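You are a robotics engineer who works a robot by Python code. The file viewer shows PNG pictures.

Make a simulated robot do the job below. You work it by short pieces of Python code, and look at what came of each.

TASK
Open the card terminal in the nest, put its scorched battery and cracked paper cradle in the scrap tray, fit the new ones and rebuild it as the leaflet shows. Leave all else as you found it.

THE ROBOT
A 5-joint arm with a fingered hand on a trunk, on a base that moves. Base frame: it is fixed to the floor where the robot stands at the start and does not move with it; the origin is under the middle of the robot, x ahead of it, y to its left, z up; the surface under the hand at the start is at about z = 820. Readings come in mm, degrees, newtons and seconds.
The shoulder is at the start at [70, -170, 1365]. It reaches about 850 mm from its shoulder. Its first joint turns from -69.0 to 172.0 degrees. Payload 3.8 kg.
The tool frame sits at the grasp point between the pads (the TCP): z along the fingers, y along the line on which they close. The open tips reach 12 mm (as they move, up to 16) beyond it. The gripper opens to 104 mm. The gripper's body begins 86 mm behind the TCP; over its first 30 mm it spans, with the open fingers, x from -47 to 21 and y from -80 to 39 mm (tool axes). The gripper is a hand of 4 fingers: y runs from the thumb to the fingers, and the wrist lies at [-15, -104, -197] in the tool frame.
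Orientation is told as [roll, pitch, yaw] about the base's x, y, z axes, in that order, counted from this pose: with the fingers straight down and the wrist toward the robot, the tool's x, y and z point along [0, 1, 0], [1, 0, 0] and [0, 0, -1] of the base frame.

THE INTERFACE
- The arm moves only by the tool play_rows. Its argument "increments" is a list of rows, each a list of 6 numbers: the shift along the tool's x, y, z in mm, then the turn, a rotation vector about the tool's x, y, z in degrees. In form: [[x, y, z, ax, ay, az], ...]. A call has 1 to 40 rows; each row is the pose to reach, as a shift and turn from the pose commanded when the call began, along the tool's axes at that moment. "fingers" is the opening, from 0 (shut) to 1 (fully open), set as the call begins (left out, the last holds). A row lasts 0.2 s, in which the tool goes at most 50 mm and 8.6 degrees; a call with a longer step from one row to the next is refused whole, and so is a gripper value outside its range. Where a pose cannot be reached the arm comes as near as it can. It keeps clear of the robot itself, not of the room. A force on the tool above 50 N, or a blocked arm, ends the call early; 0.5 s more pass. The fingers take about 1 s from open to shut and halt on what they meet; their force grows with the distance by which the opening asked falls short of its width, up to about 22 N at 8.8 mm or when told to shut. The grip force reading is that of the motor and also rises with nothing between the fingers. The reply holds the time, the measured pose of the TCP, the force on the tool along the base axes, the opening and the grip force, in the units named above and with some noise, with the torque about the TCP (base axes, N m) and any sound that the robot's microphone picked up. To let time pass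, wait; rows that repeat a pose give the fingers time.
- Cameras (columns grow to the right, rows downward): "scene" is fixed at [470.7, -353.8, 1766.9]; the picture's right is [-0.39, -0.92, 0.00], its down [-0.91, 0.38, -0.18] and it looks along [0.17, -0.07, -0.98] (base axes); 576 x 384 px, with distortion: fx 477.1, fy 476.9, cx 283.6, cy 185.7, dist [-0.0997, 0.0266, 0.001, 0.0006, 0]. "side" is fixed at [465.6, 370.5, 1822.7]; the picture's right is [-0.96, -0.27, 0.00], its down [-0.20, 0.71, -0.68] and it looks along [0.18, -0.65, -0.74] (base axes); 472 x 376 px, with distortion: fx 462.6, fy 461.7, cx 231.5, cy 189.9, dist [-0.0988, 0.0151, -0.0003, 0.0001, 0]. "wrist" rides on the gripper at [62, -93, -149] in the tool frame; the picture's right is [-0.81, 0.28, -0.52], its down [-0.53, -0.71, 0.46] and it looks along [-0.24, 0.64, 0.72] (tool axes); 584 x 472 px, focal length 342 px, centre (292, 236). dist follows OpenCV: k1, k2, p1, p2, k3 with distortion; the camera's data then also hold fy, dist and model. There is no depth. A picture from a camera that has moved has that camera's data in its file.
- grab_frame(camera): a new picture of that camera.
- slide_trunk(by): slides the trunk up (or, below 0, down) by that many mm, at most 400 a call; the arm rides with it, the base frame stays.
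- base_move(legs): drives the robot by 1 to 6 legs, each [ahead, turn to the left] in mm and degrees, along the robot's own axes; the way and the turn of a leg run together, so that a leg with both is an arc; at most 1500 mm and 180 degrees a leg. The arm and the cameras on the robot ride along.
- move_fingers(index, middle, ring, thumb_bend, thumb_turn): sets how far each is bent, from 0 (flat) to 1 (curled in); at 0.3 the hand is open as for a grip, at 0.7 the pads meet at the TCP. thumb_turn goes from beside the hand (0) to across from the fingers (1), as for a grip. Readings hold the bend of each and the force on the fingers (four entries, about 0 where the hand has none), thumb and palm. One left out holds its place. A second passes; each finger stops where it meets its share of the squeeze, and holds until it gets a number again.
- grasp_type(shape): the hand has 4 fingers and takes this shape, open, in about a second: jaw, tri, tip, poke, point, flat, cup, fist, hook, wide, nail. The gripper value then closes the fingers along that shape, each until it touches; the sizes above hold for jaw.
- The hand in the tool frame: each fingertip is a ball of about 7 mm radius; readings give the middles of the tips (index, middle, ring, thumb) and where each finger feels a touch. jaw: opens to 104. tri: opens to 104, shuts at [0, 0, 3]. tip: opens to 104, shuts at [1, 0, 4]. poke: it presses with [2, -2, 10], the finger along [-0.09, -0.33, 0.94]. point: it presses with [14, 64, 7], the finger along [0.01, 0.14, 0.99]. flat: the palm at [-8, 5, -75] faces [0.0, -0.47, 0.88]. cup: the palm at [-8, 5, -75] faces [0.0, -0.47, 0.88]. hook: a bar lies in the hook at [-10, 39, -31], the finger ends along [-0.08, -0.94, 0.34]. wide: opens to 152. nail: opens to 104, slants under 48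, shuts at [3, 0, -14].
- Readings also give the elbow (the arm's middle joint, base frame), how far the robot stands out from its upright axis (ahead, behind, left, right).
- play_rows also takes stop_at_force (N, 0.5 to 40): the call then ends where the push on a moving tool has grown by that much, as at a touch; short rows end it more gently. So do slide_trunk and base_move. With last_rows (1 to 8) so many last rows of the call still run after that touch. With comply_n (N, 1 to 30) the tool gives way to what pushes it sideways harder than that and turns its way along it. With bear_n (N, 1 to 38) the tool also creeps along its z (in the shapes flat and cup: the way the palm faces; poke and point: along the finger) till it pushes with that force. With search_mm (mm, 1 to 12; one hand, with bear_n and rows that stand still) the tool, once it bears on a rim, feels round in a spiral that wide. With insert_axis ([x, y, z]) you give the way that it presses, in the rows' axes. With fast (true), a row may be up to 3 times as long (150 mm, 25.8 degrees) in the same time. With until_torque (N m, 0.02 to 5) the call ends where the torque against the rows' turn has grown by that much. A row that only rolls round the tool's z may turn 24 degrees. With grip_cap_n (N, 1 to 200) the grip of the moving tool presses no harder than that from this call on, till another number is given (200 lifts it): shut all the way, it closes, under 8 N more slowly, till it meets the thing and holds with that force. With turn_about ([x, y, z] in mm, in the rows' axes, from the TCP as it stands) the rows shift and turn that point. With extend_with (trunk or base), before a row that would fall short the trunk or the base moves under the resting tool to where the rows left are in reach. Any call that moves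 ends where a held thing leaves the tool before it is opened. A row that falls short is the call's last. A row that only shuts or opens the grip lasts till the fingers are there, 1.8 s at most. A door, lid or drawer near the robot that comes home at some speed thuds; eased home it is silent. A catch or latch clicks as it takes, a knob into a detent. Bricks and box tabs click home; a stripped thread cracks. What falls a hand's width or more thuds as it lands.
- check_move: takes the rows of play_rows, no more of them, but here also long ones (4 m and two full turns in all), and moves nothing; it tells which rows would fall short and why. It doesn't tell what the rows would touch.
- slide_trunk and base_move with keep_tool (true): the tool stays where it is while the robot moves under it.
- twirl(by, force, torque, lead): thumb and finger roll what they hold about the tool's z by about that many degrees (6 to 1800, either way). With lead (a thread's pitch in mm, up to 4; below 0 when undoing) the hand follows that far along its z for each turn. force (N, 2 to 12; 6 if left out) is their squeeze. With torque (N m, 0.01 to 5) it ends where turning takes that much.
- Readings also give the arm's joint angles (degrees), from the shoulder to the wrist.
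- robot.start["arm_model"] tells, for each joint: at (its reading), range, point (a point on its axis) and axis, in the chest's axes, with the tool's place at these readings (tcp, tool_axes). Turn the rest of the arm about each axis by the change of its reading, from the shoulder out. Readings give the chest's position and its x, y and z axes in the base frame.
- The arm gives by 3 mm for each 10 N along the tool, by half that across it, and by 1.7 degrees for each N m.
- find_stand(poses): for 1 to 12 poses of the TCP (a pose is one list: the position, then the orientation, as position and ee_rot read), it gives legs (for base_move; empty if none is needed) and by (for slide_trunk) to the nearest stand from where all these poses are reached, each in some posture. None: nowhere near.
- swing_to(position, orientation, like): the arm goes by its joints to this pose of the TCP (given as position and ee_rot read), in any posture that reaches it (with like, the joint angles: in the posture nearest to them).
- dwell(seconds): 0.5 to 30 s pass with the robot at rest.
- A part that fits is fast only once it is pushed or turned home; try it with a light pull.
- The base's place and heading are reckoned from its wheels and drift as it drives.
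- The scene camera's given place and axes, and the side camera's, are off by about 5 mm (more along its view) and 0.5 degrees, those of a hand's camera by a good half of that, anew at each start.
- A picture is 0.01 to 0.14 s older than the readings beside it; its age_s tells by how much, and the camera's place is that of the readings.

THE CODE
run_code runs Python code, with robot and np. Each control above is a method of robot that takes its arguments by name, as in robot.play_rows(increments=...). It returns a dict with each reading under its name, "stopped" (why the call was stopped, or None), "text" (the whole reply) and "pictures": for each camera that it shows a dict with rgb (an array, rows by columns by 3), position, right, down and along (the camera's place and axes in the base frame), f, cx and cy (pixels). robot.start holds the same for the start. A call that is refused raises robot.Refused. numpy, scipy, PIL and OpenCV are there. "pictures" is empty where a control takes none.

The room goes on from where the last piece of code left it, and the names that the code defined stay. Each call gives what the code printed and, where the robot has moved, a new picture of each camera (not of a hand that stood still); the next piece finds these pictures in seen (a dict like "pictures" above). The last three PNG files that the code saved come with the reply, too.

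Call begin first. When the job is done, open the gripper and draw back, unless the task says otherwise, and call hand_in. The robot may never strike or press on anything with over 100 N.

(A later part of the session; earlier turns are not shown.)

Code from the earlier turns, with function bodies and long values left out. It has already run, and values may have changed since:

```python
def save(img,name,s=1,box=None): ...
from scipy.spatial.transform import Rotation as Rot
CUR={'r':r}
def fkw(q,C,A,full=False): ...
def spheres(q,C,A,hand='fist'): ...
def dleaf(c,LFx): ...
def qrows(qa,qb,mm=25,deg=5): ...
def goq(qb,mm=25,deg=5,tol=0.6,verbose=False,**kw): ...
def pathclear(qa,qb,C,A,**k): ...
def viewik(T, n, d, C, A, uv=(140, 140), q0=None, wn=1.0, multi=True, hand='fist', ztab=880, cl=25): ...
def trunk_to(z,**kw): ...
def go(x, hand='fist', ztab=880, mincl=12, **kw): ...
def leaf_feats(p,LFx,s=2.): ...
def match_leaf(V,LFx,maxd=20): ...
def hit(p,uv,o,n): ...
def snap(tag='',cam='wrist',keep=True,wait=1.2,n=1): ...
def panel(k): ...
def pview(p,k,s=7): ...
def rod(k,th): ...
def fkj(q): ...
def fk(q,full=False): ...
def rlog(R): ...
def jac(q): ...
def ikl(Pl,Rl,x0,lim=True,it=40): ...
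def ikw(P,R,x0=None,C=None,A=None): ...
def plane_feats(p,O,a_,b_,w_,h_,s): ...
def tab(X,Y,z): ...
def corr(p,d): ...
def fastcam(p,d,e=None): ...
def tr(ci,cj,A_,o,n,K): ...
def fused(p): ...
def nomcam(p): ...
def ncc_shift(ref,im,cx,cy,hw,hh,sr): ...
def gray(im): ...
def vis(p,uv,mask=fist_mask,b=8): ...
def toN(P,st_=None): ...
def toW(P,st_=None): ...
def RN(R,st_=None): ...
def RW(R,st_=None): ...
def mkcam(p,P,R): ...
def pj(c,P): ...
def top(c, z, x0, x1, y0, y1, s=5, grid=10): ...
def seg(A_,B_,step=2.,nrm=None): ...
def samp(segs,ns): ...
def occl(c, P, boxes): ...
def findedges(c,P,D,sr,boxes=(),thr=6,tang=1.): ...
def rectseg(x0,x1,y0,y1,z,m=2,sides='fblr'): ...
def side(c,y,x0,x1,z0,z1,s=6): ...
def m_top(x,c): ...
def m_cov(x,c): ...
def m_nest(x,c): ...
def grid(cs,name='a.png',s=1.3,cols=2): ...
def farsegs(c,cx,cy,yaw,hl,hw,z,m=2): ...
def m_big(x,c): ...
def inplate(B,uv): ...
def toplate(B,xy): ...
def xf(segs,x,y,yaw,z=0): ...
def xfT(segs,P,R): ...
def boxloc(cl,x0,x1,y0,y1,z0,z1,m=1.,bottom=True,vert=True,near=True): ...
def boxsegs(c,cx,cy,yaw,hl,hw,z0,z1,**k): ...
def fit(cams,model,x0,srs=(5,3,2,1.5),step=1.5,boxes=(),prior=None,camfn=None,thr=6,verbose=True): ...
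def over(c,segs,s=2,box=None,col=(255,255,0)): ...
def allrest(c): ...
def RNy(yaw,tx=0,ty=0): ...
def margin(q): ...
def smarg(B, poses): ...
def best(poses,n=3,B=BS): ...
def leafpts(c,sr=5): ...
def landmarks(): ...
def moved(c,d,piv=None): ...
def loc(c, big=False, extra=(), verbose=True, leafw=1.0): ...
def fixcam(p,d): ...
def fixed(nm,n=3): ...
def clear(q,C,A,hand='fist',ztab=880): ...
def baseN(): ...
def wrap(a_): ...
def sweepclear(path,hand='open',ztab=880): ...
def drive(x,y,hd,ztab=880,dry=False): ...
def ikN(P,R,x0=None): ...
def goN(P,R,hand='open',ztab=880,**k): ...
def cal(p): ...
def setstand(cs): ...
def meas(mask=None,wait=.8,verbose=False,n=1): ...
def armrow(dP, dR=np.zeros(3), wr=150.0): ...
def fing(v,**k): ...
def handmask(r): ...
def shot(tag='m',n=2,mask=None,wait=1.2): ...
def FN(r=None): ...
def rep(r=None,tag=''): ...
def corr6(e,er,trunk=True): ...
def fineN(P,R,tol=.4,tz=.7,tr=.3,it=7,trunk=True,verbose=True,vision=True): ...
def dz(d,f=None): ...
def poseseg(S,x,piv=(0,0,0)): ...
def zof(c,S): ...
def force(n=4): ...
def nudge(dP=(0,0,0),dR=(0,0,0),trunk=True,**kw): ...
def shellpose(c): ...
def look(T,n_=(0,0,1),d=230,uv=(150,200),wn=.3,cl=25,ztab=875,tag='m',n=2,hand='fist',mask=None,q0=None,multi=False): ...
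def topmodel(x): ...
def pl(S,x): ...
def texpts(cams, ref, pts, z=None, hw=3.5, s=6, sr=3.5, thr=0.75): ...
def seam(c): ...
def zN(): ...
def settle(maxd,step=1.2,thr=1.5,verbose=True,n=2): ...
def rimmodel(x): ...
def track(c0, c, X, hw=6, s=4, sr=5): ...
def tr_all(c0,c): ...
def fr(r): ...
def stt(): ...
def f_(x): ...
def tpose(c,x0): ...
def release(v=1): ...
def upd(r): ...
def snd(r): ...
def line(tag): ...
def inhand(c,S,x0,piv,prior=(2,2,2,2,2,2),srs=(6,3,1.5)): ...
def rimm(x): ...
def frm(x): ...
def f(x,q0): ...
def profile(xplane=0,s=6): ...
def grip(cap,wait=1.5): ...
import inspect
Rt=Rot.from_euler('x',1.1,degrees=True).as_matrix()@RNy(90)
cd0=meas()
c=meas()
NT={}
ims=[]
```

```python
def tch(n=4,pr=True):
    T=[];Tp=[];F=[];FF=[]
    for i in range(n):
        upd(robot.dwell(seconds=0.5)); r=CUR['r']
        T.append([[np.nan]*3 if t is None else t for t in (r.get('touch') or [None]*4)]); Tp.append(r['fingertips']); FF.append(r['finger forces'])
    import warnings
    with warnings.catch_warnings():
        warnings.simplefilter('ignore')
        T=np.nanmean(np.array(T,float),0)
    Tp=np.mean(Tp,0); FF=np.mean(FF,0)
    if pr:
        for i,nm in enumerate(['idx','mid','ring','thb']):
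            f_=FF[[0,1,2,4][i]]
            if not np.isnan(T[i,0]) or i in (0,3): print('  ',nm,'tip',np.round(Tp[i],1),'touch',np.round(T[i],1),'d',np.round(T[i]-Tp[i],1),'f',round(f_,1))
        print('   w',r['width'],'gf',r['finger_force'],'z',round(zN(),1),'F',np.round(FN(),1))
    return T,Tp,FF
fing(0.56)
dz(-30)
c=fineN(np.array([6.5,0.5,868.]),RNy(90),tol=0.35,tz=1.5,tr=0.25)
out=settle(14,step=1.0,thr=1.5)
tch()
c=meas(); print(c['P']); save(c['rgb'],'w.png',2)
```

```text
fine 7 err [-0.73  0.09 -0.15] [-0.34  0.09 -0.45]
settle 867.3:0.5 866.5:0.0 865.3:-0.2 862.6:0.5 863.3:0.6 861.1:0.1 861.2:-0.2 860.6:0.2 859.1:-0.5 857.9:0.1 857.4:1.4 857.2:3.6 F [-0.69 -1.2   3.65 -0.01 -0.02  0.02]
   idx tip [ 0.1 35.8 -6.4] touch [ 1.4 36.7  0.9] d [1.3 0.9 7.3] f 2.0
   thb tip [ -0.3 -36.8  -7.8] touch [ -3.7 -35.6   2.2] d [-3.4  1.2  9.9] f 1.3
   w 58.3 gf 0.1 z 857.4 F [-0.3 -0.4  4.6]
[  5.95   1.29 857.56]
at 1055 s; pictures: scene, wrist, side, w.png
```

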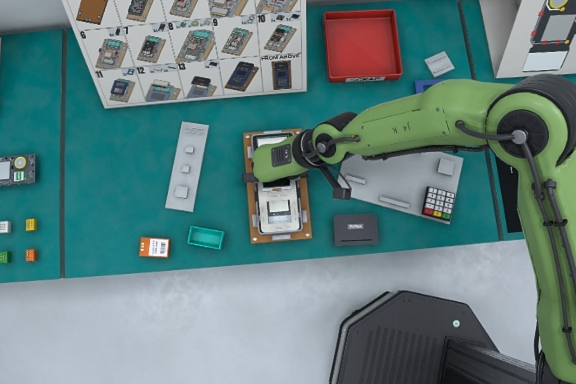

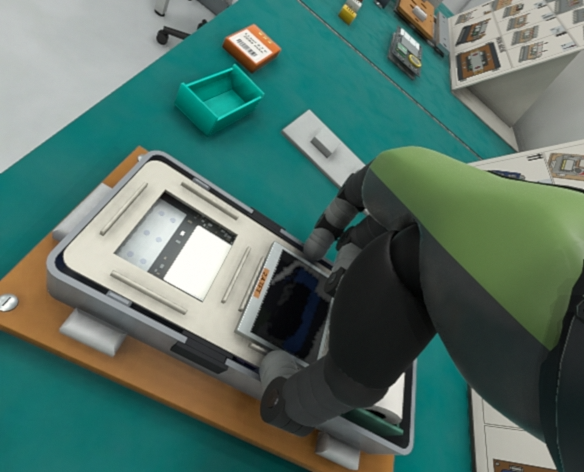

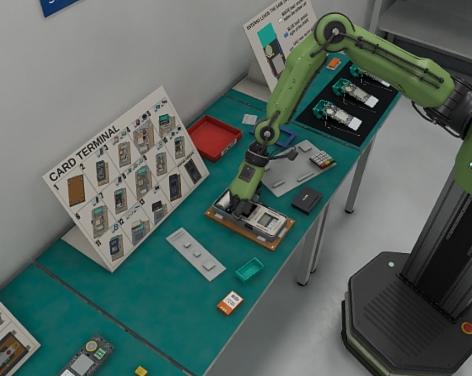

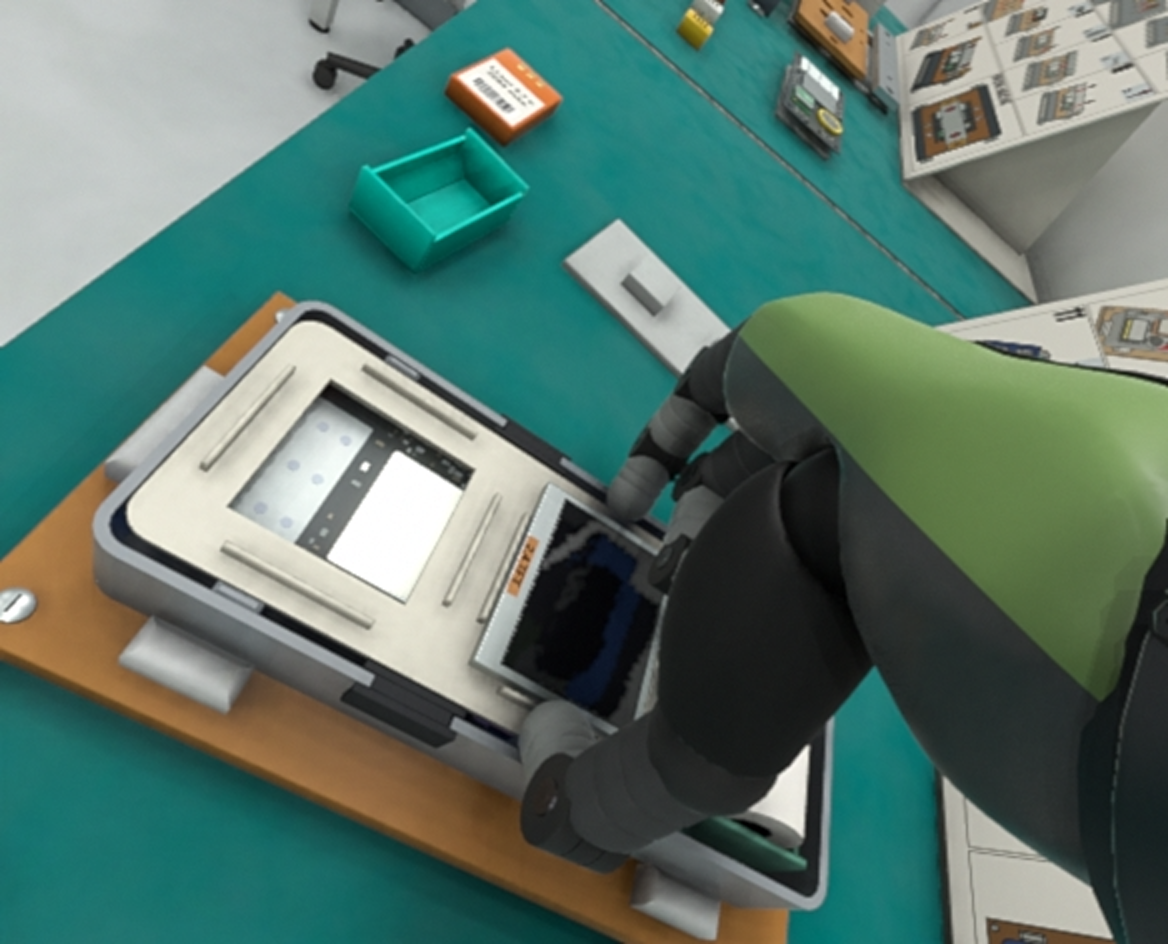

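```python
dz(9)
fing(0.515)
c=fineN(np.array([6.5,0.3,863.]),RNy(90),tol=0.4,tz=2,tr=0.35,it=4)
out=settle(12,step=1.0,thr=1.3)
tch()
c=meas(); print(c['P']); save(c['rgb'],'w.png',2)
```

```text
fine 3 err [-0.25  0.23  0.32] [-0.21  0.17  0.11]
settle 862.3:0.3 861.2:-1.1 860.3:0.6 859.2:0.0 857.4:0.3 856.6:-1.0 856.5:-0.5 854.9:-1.0 853.9:0.3 853.4:1.1 853.1:3.4 F [ 0.13 -0.96  3.45 -0.02  0.01  0.03]
   idx tip [ 0.2 33.4 -9.8] touch [ 3.4 32.1 -1.6] d [ 3.2 -1.3  8.1] f 2.6
   thb tip [ -0.1 -34.6 -10.6] touch [ -0.2 -30.   -4.3] d [-0.   4.6  6.3] f 1.4
   w 53.7 gf 0.0 z 853.2 F [-0.3 -0.7  4.4]
[  5.32   1.17 853.31]
at 1075 s; pictures: scene, wrist, side, w.png
```

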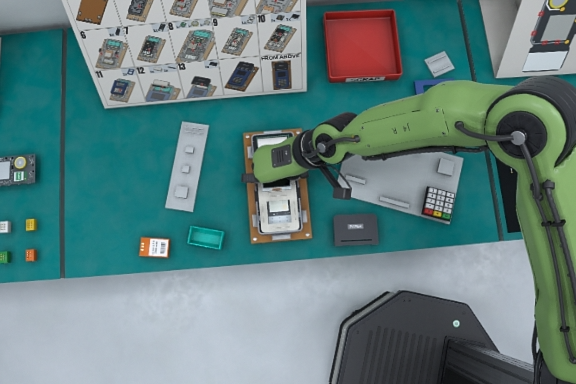

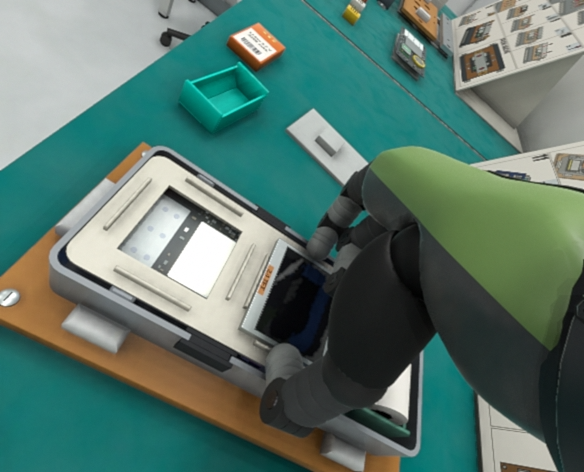

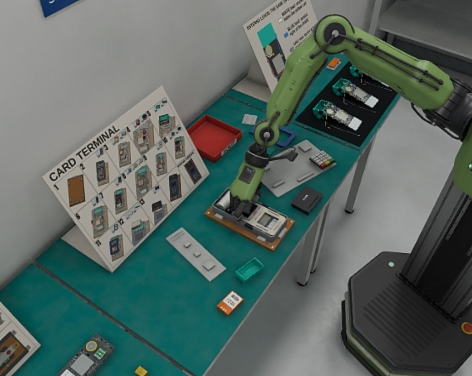

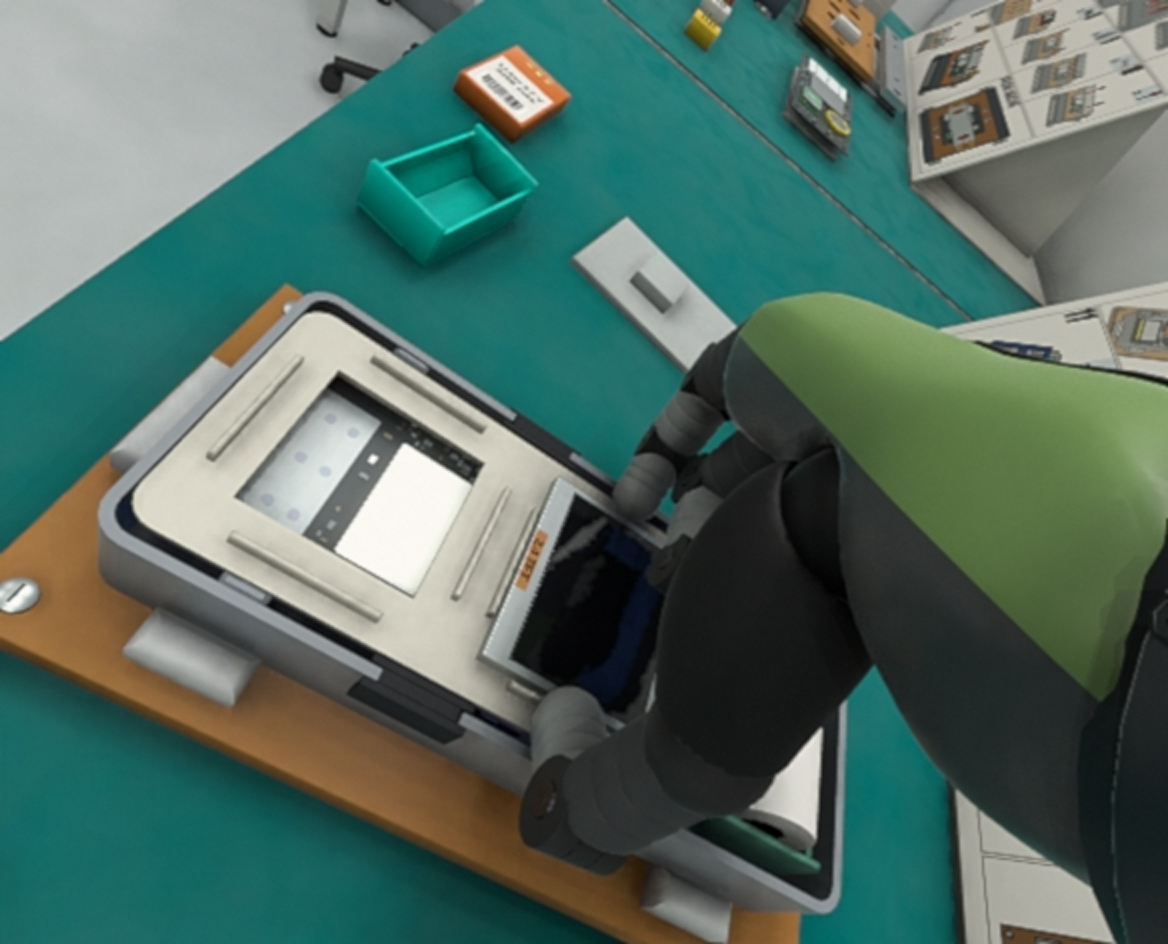

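```python
grip(4)
tch()
cd1=meas(); print(cd1['P']); save(cd1['rgb'],'w.png',2)
```

```text
grip w 51.4 3.9 [5.3, 0.0, 0.0, 0.1, 3.7, 0.1] tips [[0.7, 31.0, -12.9], [-10.0, -3.8, -55.1], [-25.2, -6.3, -62.4], [0.4, -34.2, -10.7]] touch [[-0.8, 28.1, -6.4], None, None, [-3.1, -29.7, -3.0]] F [-0.52 -0.93  2.8 ]
   idx tip [  0.7  31.  -12.9] touch [-0.9 28.  -6.1] d [-1.6 -3.   6.8] f 5.3
   thb tip [  0.4 -34.2 -10.7] touch [ -2.9 -29.9  -2.9] d [-3.4  4.3  7.8] f 3.7
   w 51.4 gf 3.9 z 853.0 F [-0.8 -1.   2.9]
[  5.5    0.9  853.15]
at 1079 s; pictures: scene, wrist, side, w.png
```

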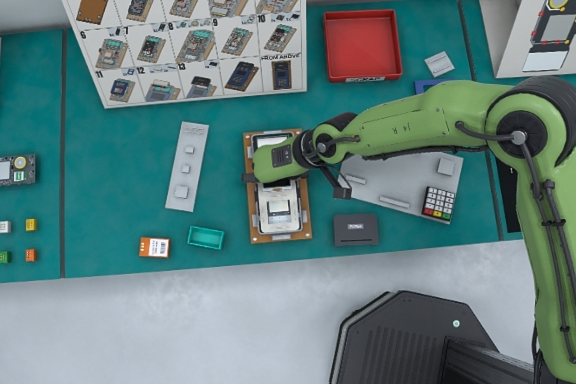

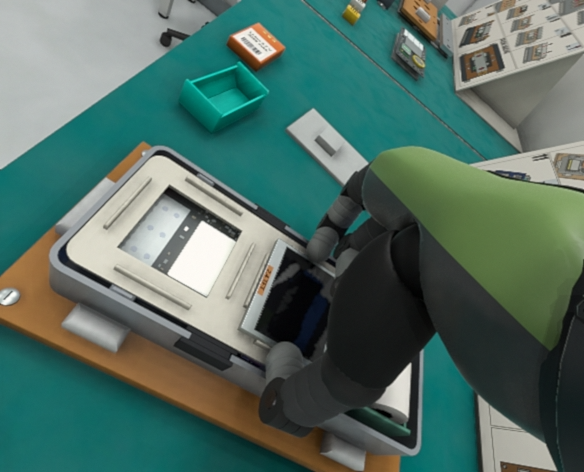

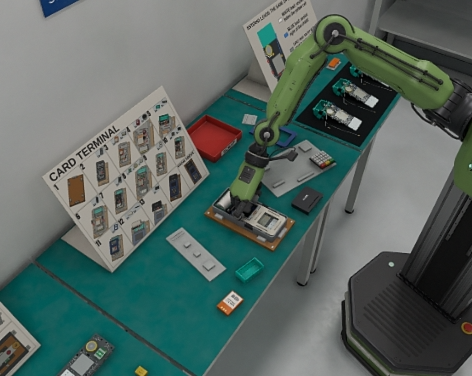

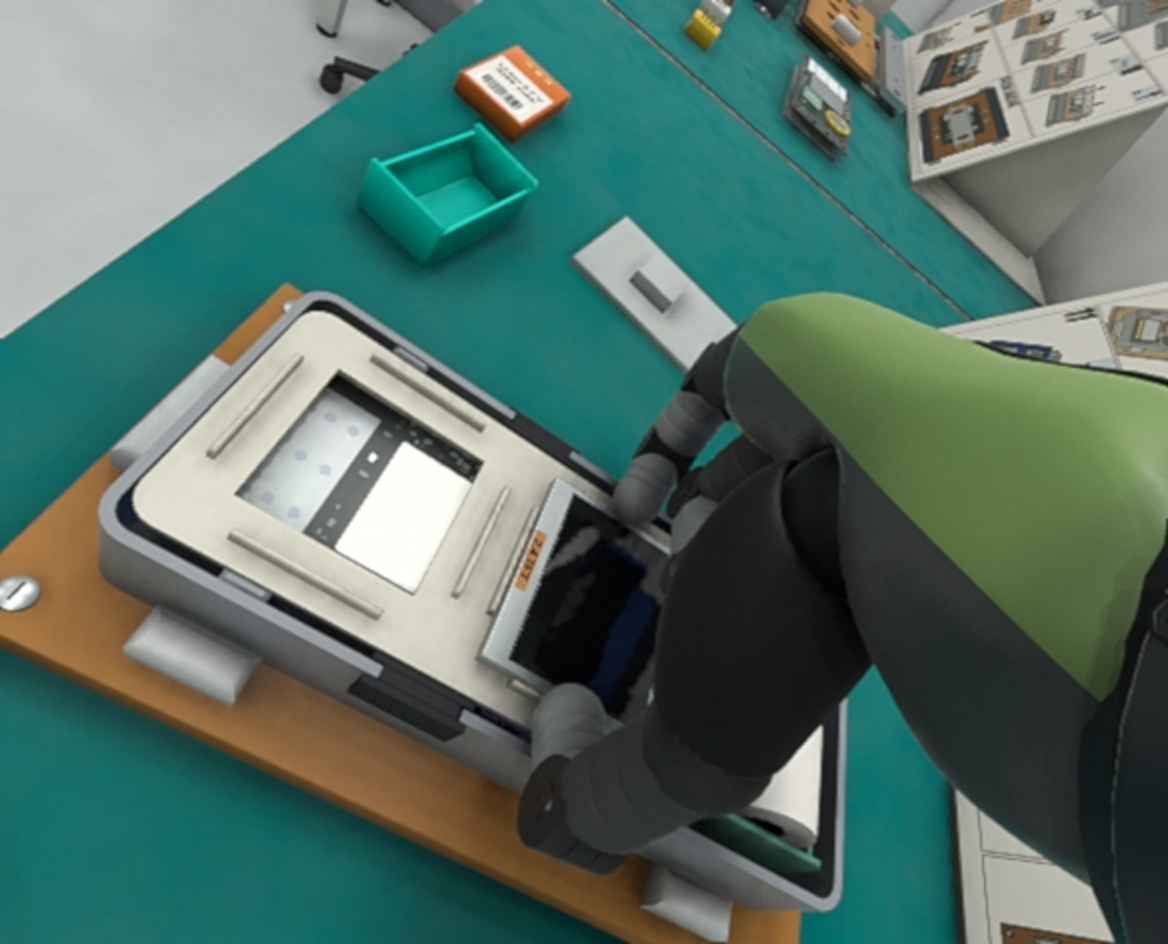

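```python
release(0.52)
dz(10)
fing(0.56); fing(0.497)
tch(2)
c=fineN(np.array([6.5,0.3,859.]),RNy(90),tol=0.35,tz=1.5,tr=0.35,it=5)
out=settle(10,step=0.8,thr=1.5)
tch()
c=meas(); print(c['P'])
```

```text
released w 53.3 [0.1, 0.1, 0.0, 0.1, 6.8, 0.1] [('touch', [None, None, None, [-5.0, -32.4, -2.0]])]
   idx tip [  0.3  33.  -11.7] touch [nan nan nan] d [nan nan nan] f 0.0
   thb tip [  0.3 -32.5 -12.1] touch [nan nan nan] d [nan nan nan] f 0.0
   w 51.2 gf 0.1 z 862.0 F [ 0.3 -0.5  0.1]
fine 2 err [ 0.06 -0.22  0.49] [0.12 0.07 0.02]
settle 857.8:-0.4 857.9:0.4 857.1:-0.2 855.6:0.3 855.4:0.4 854.5:-0.6 854.5:-0.4 854.2:4.6 F [ 0.35 -3.11  4.65 -0.15 -0.02 -0.05]
   idx tip [  0.3  33.  -11.7] touch [nan nan nan] d [nan nan nan] f 0.0
   thb tip [ -0.1 -34.1 -12.6] touch [ -2.8 -29.9  -3.2] d [-2.7  4.2  9.4] f 7.3
   w 51.1 gf 0.1 z 854.3 F [-0.7 -5.   5.6]
[  7.16   0.18 854.1 ]
at 1098 s; pictures: scene, wrist, side
```

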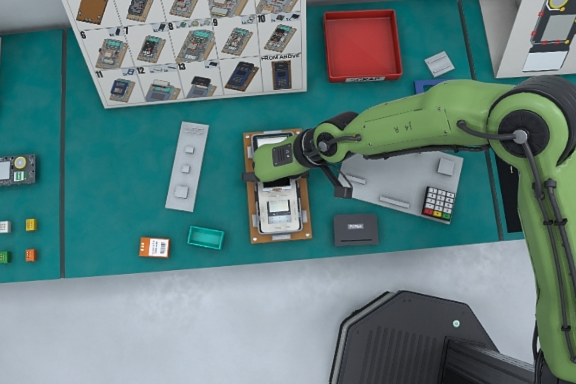

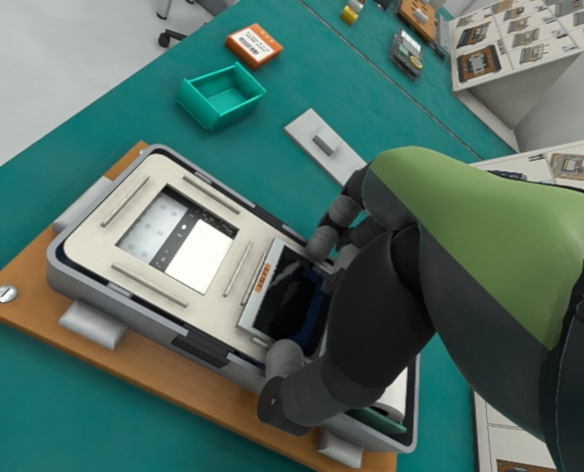

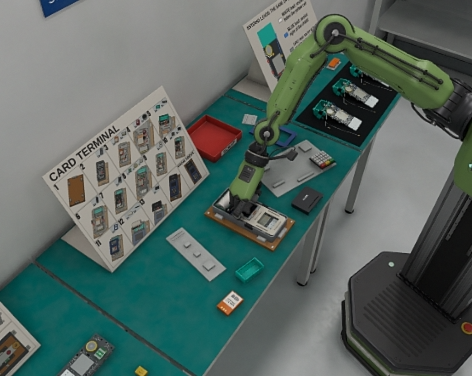

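```python
dz(3); line('up'); dz(35)
upd(robot.grasp_type(shape='tri')); fing(0.6); fing(0.525)
tch(2)
dz(-15)
c=fineN(np.array([-2.5,1.6,873.]),RNy(90),tol=0.35,tz=1.5,tr=0.3,it=5)
out=settle(10,step=0.8,thr=3)
tch()
c=meas(); print(c['P']); save(c['rgb'],'w.png',2)
```

```text
up z 855.5 F [-0.63 -0.33 -0.9 ] fingers [0.0, 0.0, 0.0, 0.1, 0.4, 0.0] pull~0.9 touch z [] ring 0.95 [-24.9, -6.5, -55.1]
   idx tip [ 8.6 34.8  3.7] touch [nan nan nan] d [nan nan nan] f 0.0
   thb tip [ -0.6 -34.7   3.1] touch [nan nan nan] d [nan nan nan] f 0.0
   w 54.0 gf 0.1 z 891.2 F [-0.5  0.8  0.4]
fine 2 err [-0.02 -0.18  0.67] [-0.06 -0.07 -0.1 ]
settle 871.8:-0.5 871.5:-0.6 871.0:-0.9 867.9:0.5 868.6:0.0 868.6:-0.9 868.0:0.3 867.3:0.1 867.1:2.2 866.4:3.4 F [ 0.3  -0.26  3.45  0.04  0.    0.  ]
   idx tip [ 8.6 33.7  3.6] touch [13.  36.2 12.1] d [4.4 2.5 8.5] f 2.9
   mid tip [-8.7 34.   3.6] touch [-12.6  32.9  12.1] d [-3.9 -1.1  8.5] f 1.0
   thb tip [  0.3 -35.7   3. ] touch [ -0.2 -31.2   8. ] d [-0.5  4.6  4.9] f 1.1
   w 54.6 gf 0.1 z 866.3 F [ 0.9 -2.   4.1]
[ -2.23   2.39 866.53]
at 1121 s; pictures: scene, wrist, side, w.png
```

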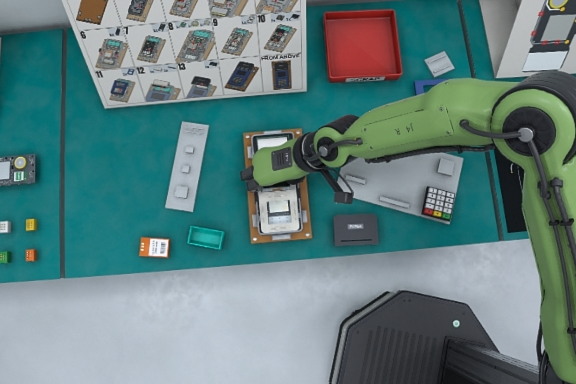

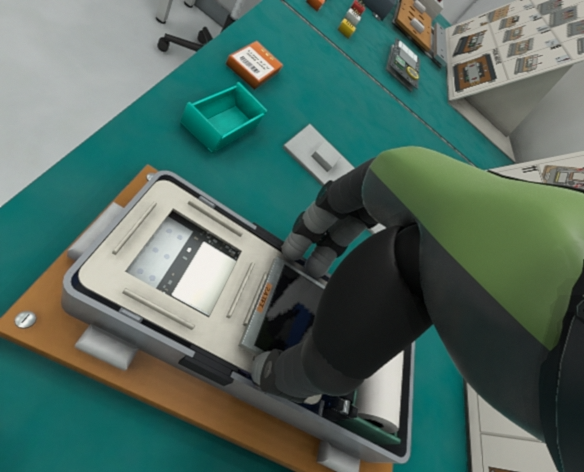

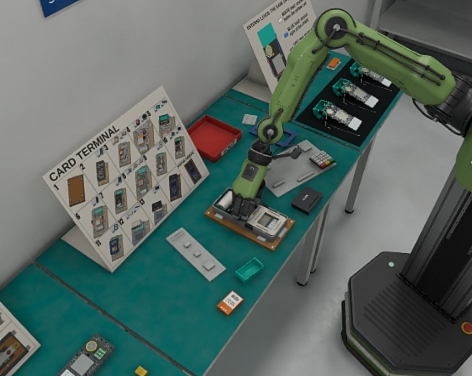

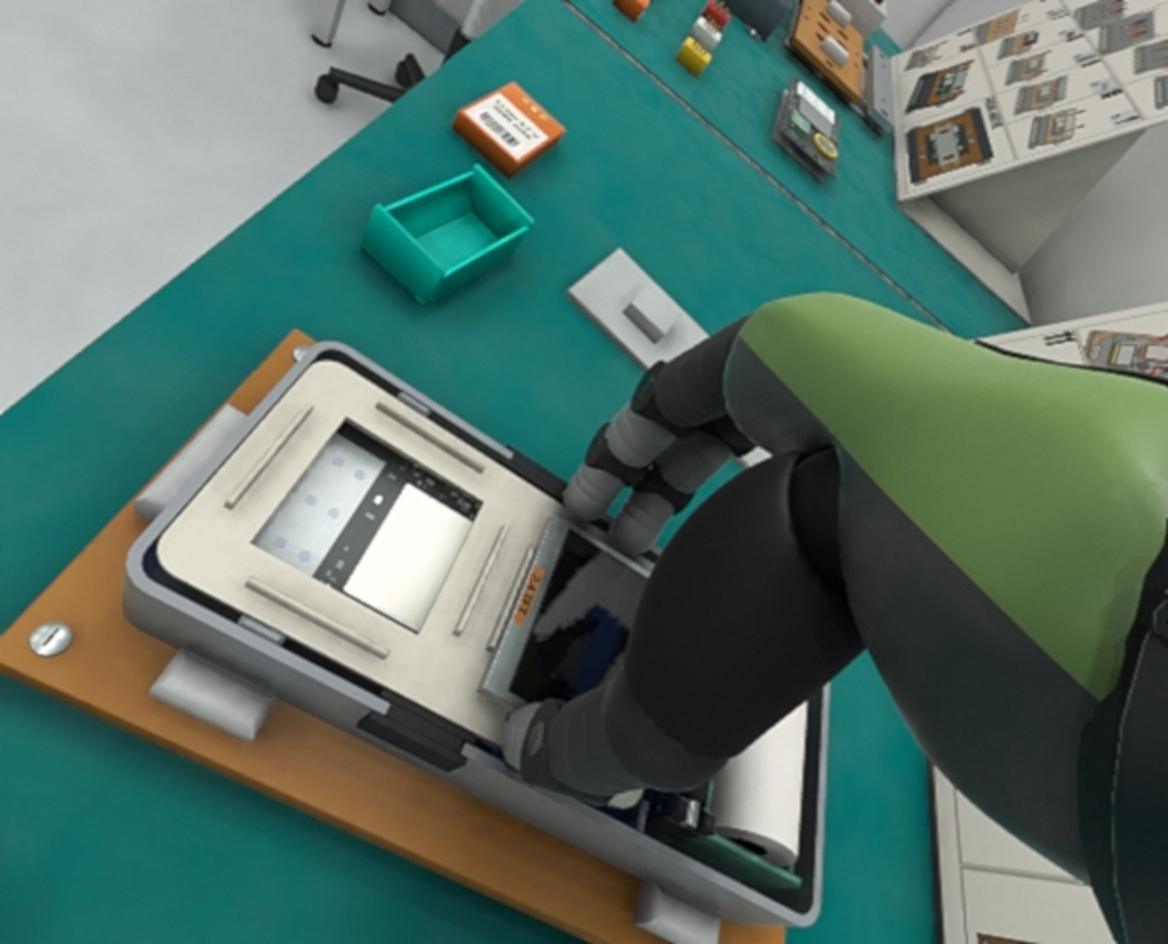

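```python
grip(4)
tch()
cd1=meas(); print(cd1['P'])
dz(1.5); tch(2)
dz(2); tch(2)
cd2=meas(); print(cd2['P'])
save(np.hstack([cd1['rgb'][200:420,180:400],cd2['rgb'][200:420,180:400]]),'w.png',4)
```

```text
grip w 49.0 4.2 [1.4, 3.7, 0.1, 0.0, 4.1, 0.0] tips [[8.2, 30.2, 4.0], [-9.3, 30.1, 3.7], [-25.2, -5.6, -61.7], [-0.5, -34.0, 2.8]] touch [[7.6, 26.1, 6.5], [-10.0, 27.4, 10.1], None, [-0.3, -31.6, 6.4]] F [ 0.03 -0.09  5.3 ]
   idx tip [ 8.3 30.7  3.2] touch [ 8.4 26.3  7. ] d [ 0.1 -4.4  3.8] f 1.8
   mid tip [-9.3 30.1  3.7] touch [-9.7 27.3  9.1] d [-0.4 -2.8  5.4] f 3.2
   thb tip [ -0.5 -34.    2.8] touch [ -0.3 -31.1   6.8] d [0.2 2.9 4. ] f 4.0
   w 47.7 gf 4.1 z 866.4 F [ 0.3 -0.1  5.1]
[ -2.08   2.67 867.27]
   idx tip [ 8.4 30.5  3.7] touch [ 9.  25.8  7.4] d [ 0.5 -4.8  3.7] f 1.8
   mid tip [-8.9 29.9  3.6] touch [-7.2 27.1 10.3] d [ 1.8 -2.8  6.7] f 2.7
   thb tip [  0.1 -33.4   2.4] touch [  0.1 -30.    7.3] d [0.  3.4 4.9] f 3.4
   w 48.0 gf 4.0 z 868.1 F [0.8 0.3 3.4]
   idx tip [ 7.9 28.7  4.3] touch [ 7.9 26.6  9.1] d [-0.  -2.1  4.8] f 0.6
   mid tip [-9.3 29.7  3.9] touch [-3.8 27.  11.6] d [ 5.5 -2.6  7.6] f 1.7
   thb tip [  0.4 -30.9   2.1] touch [ -0.8 -31.    8.8] d [-1.2 -0.1  6.7] f 2.8
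   w 46.4 gf 3.5 z 868.6 F [0.1 0.4 2.7]
[ -2.54   2.75 868.82]
at 1130 s; pictures: scene, wrist, side, w.png
```

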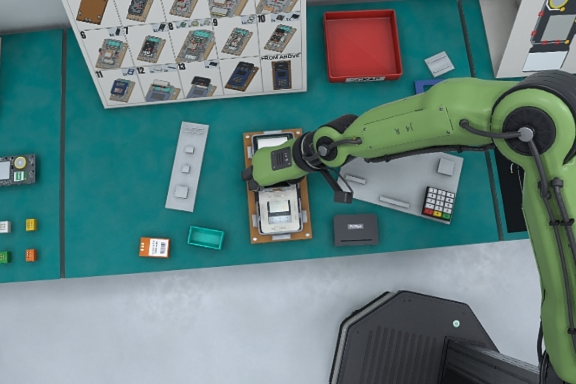

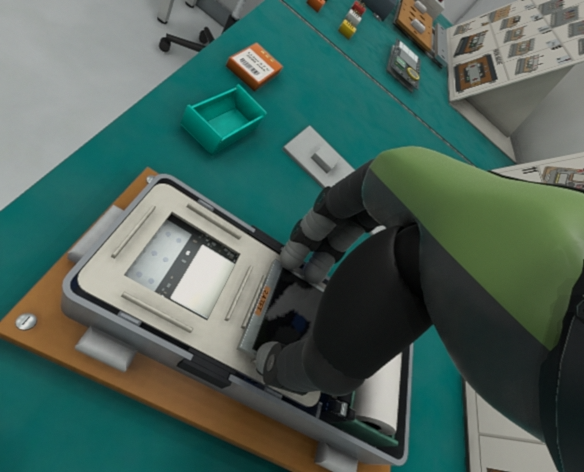

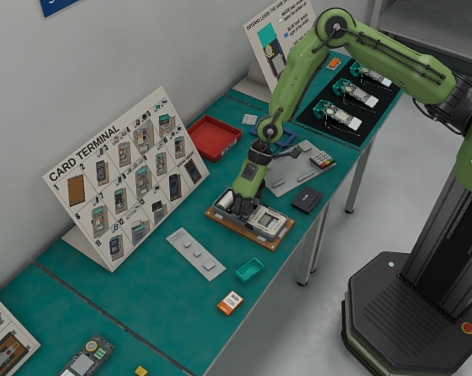

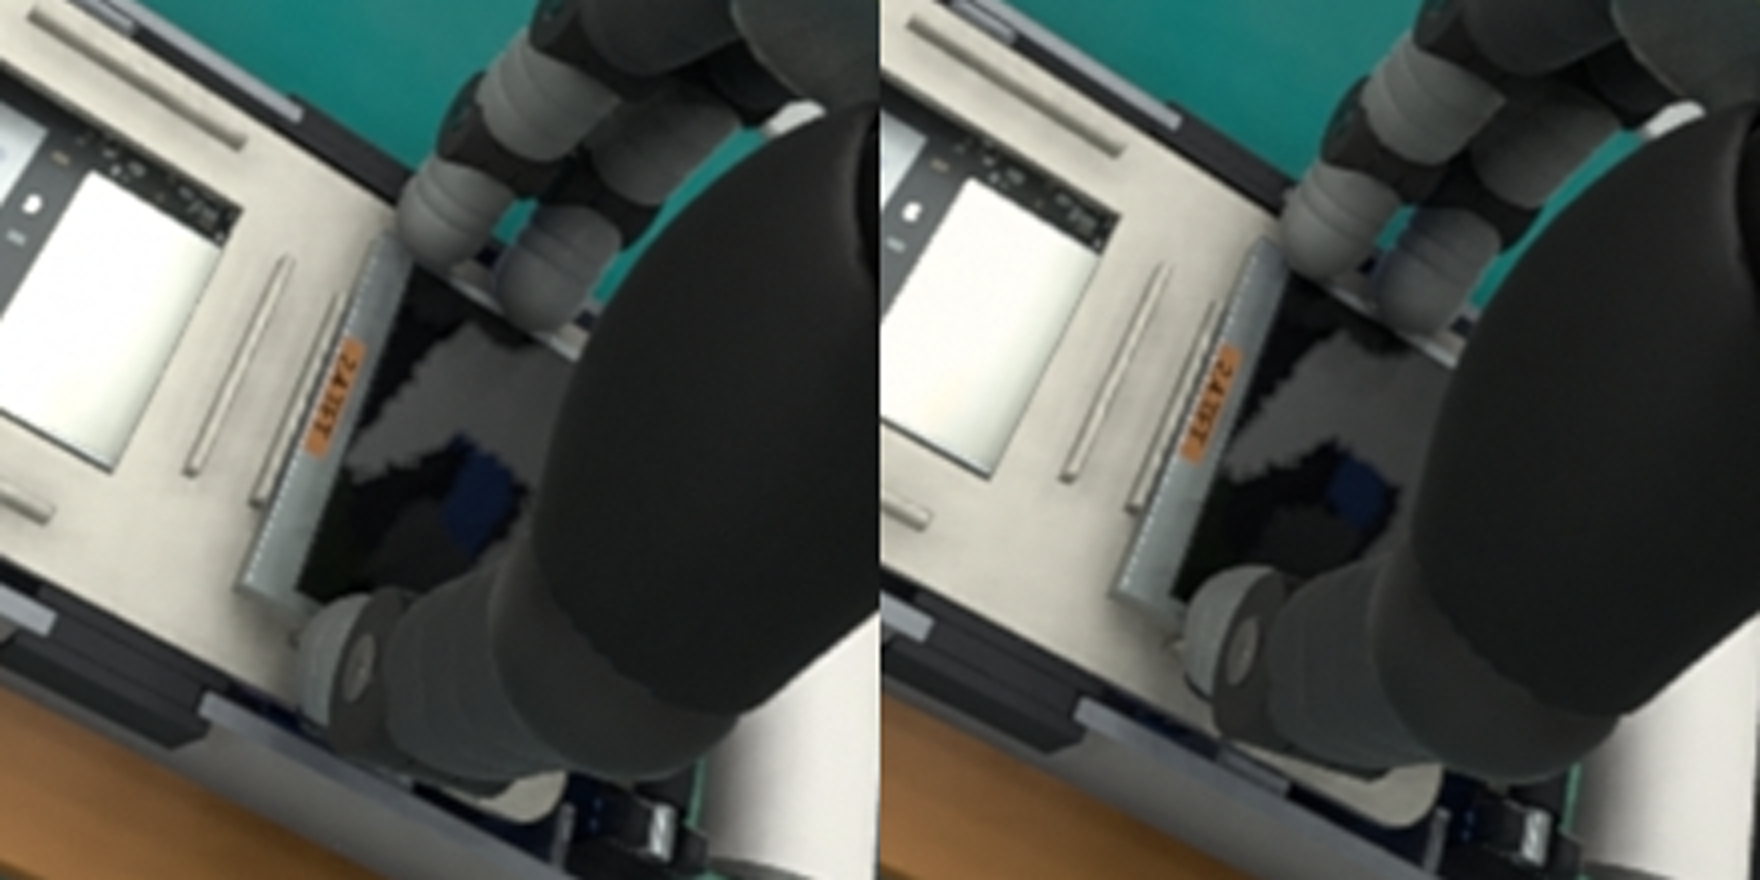

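```python
dz(4)
release(0.53)
c=fineN(np.array([-2.5,1.2,872.]),RNy(90),tol=0.35,tz=1.5,tr=0.3,it=5)
out=settle(10,step=0.8,thr=3)
tch(2)
grip(1.2,wait=2)
tch(3)
cd1=meas(); print(cd1['P'])
```

```text
released w 55.1 [0.0, 0.0, 0.0, 0.0, 0.0, 0.0] []
fine 5 err [-0.2  -0.47  0.38] [-0.32  0.17  0.  ]
settle 871.2:0.6 871.4:0.1 869.8:0.0 868.3:-0.3 868.0:0.3 866.4:0.4 866.4:0.2 867.8:3.3 F [-0.46  0.26  3.35  0.13 -0.03  0.  ]
   idx tip [ 7.9 33.4  4.5] touch [12.4 36.7 12.2] d [4.5 3.3 7.7] f 2.2
   mid tip [-8.7 35.6  4.4] touch [-12.4  33.2  12.1] d [-3.7 -2.4  7.7] f 0.8
   thb tip [  0.  -35.8   3.5] touch [  0.5 -31.    8.6] d [0.5 4.8 5.1] f 0.4
   w 55.8 gf 0.0 z 867.0 F [0.2 0.6 3.1]
grip w 51.4 1.3 [2.3, 1.4, 0.0, 0.0, 0.9, 0.0] tips [[8.4, 31.2, 4.0], [-9.0, 32.4, 4.1], [-25.6, -7.2, -57.9], [0.9, -34.5, 2.9]] touch [[10.6, 32.8, 11.2], [-11.2, 30.0, 9.8], None, [-0.1, -30.2, 7.0]] F [-0.8   0.46  3.8 ]
   idx tip [ 8.4 31.2  4. ] touch [10.5 31.6 10.9] d [2.1 0.4 6.9] f 1.8
   mid tip [-9.  32.4  4.1] touch [-11.   30.1   9.8] d [-2.  -2.3  5.7] f 1.2
   thb tip [  0.9 -34.5   2.9] touch [ -0.1 -30.1   6.8] d [-1.   4.4  3.9] f 1.0
   w 51.4 gf 1.4 z 866.8 F [-0.2 -0.2  2.8]
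[ -2.6    1.08 867.3 ]
at 1153 s; pictures: scene, wrist, side
```

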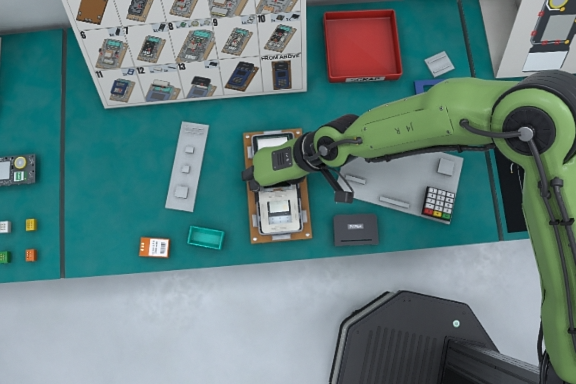

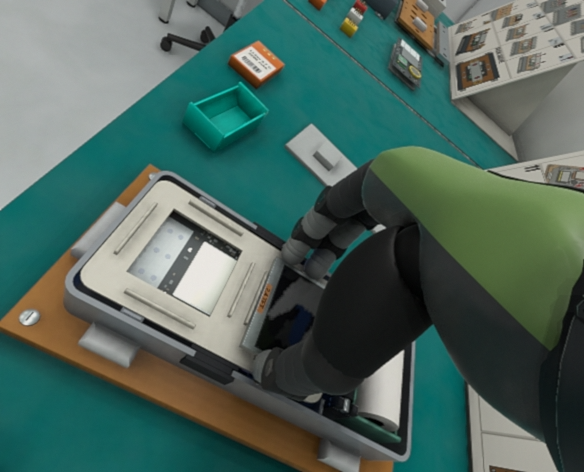

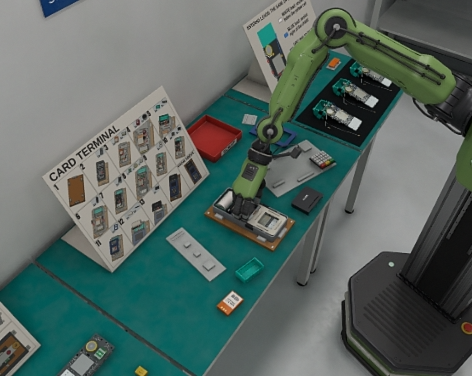

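```python
dz(2); tch(1)
dz(3); tch(2)
cd2=meas(); print(cd2['P'])
save(np.hstack([cd1['rgb'][200:420,180:400],cd2['rgb'][200:420,180:400]]),'w.png',4)
```

```text
idx tip [ 7.8 31.9  4.3] touch [ 8.5 26.9  8.3] d [ 0.7 -5.   4. ] f 0.6
   thb tip [  0.3 -33.4   3.2] touch [  0.7 -30.7   8.8] d [0.4 2.7 5.6] f 0.9
   w 49.9 gf 1.6 z 868.4 F [-0.7 -0.   0.9]
   idx tip [ 8.3 25.4  4.2] touch [11.8 26.4 12.1] d [3.5 1.  7.9] f 2.0
   mid tip [-9.1 27.7  3.2] touch [-5.4 25.7 11.2] d [ 3.8 -2.   8. ] f 1.2
   thb tip [ -0.1 -27.9   2.9] touch [ -3.6 -29.2  11.6] d [-3.4 -1.2  8.7] f 0.9
   w 37.9 gf 1.2 z 870.5 F [0.4 2.1 1.5]
[ -2.81   1.24 870.99]
at 1157 s; pictures: scene, wrist, side, w.png
```

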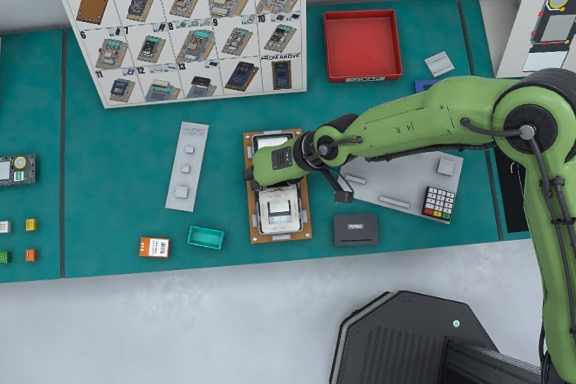

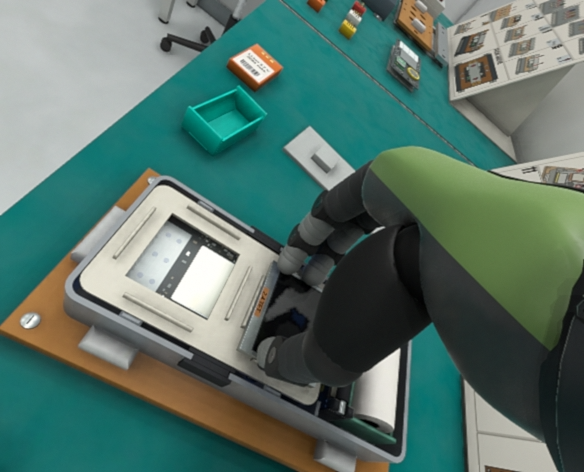

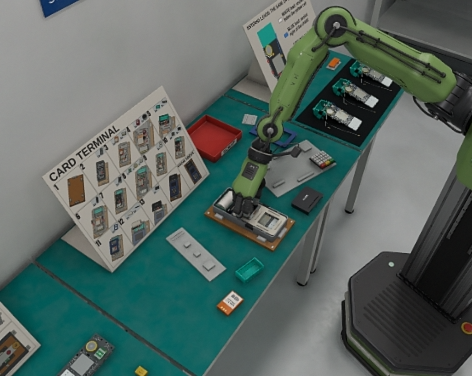

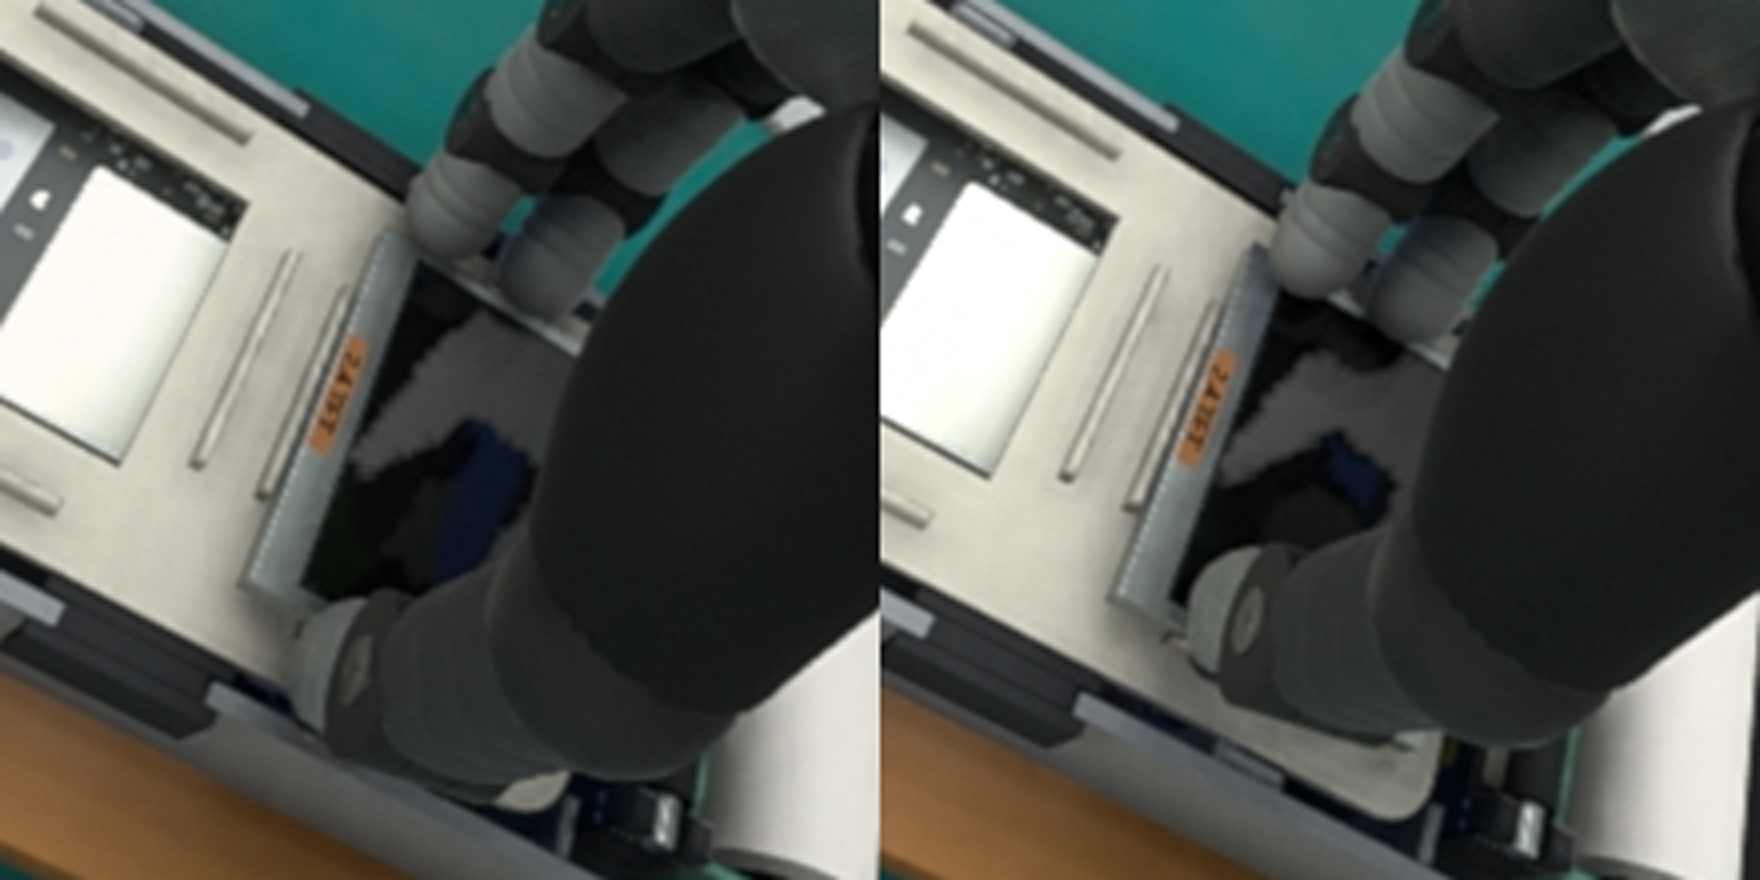

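```python
dz(3); release(0.6); dz(60)
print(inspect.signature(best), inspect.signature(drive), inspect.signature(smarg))
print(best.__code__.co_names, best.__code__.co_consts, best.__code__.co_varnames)
print(best([(6.5,0.5,[0]),(-23,0.5,[0]),(6,-250,[-20]),(10.9,-341.8,[-20,0,20,40,70])]))
print(baseN())
```

```text
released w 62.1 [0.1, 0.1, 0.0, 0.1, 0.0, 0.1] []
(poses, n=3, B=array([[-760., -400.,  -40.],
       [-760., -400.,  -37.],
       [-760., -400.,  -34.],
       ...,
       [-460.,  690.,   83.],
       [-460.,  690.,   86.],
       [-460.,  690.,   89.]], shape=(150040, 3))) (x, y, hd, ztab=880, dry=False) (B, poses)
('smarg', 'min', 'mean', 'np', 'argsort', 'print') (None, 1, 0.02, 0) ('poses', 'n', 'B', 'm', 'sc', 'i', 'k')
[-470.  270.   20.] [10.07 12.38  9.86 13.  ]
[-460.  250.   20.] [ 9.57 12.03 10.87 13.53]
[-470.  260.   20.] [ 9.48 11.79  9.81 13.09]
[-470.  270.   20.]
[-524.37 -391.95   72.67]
at 1161 s; pictures: scene, wrist, side
```

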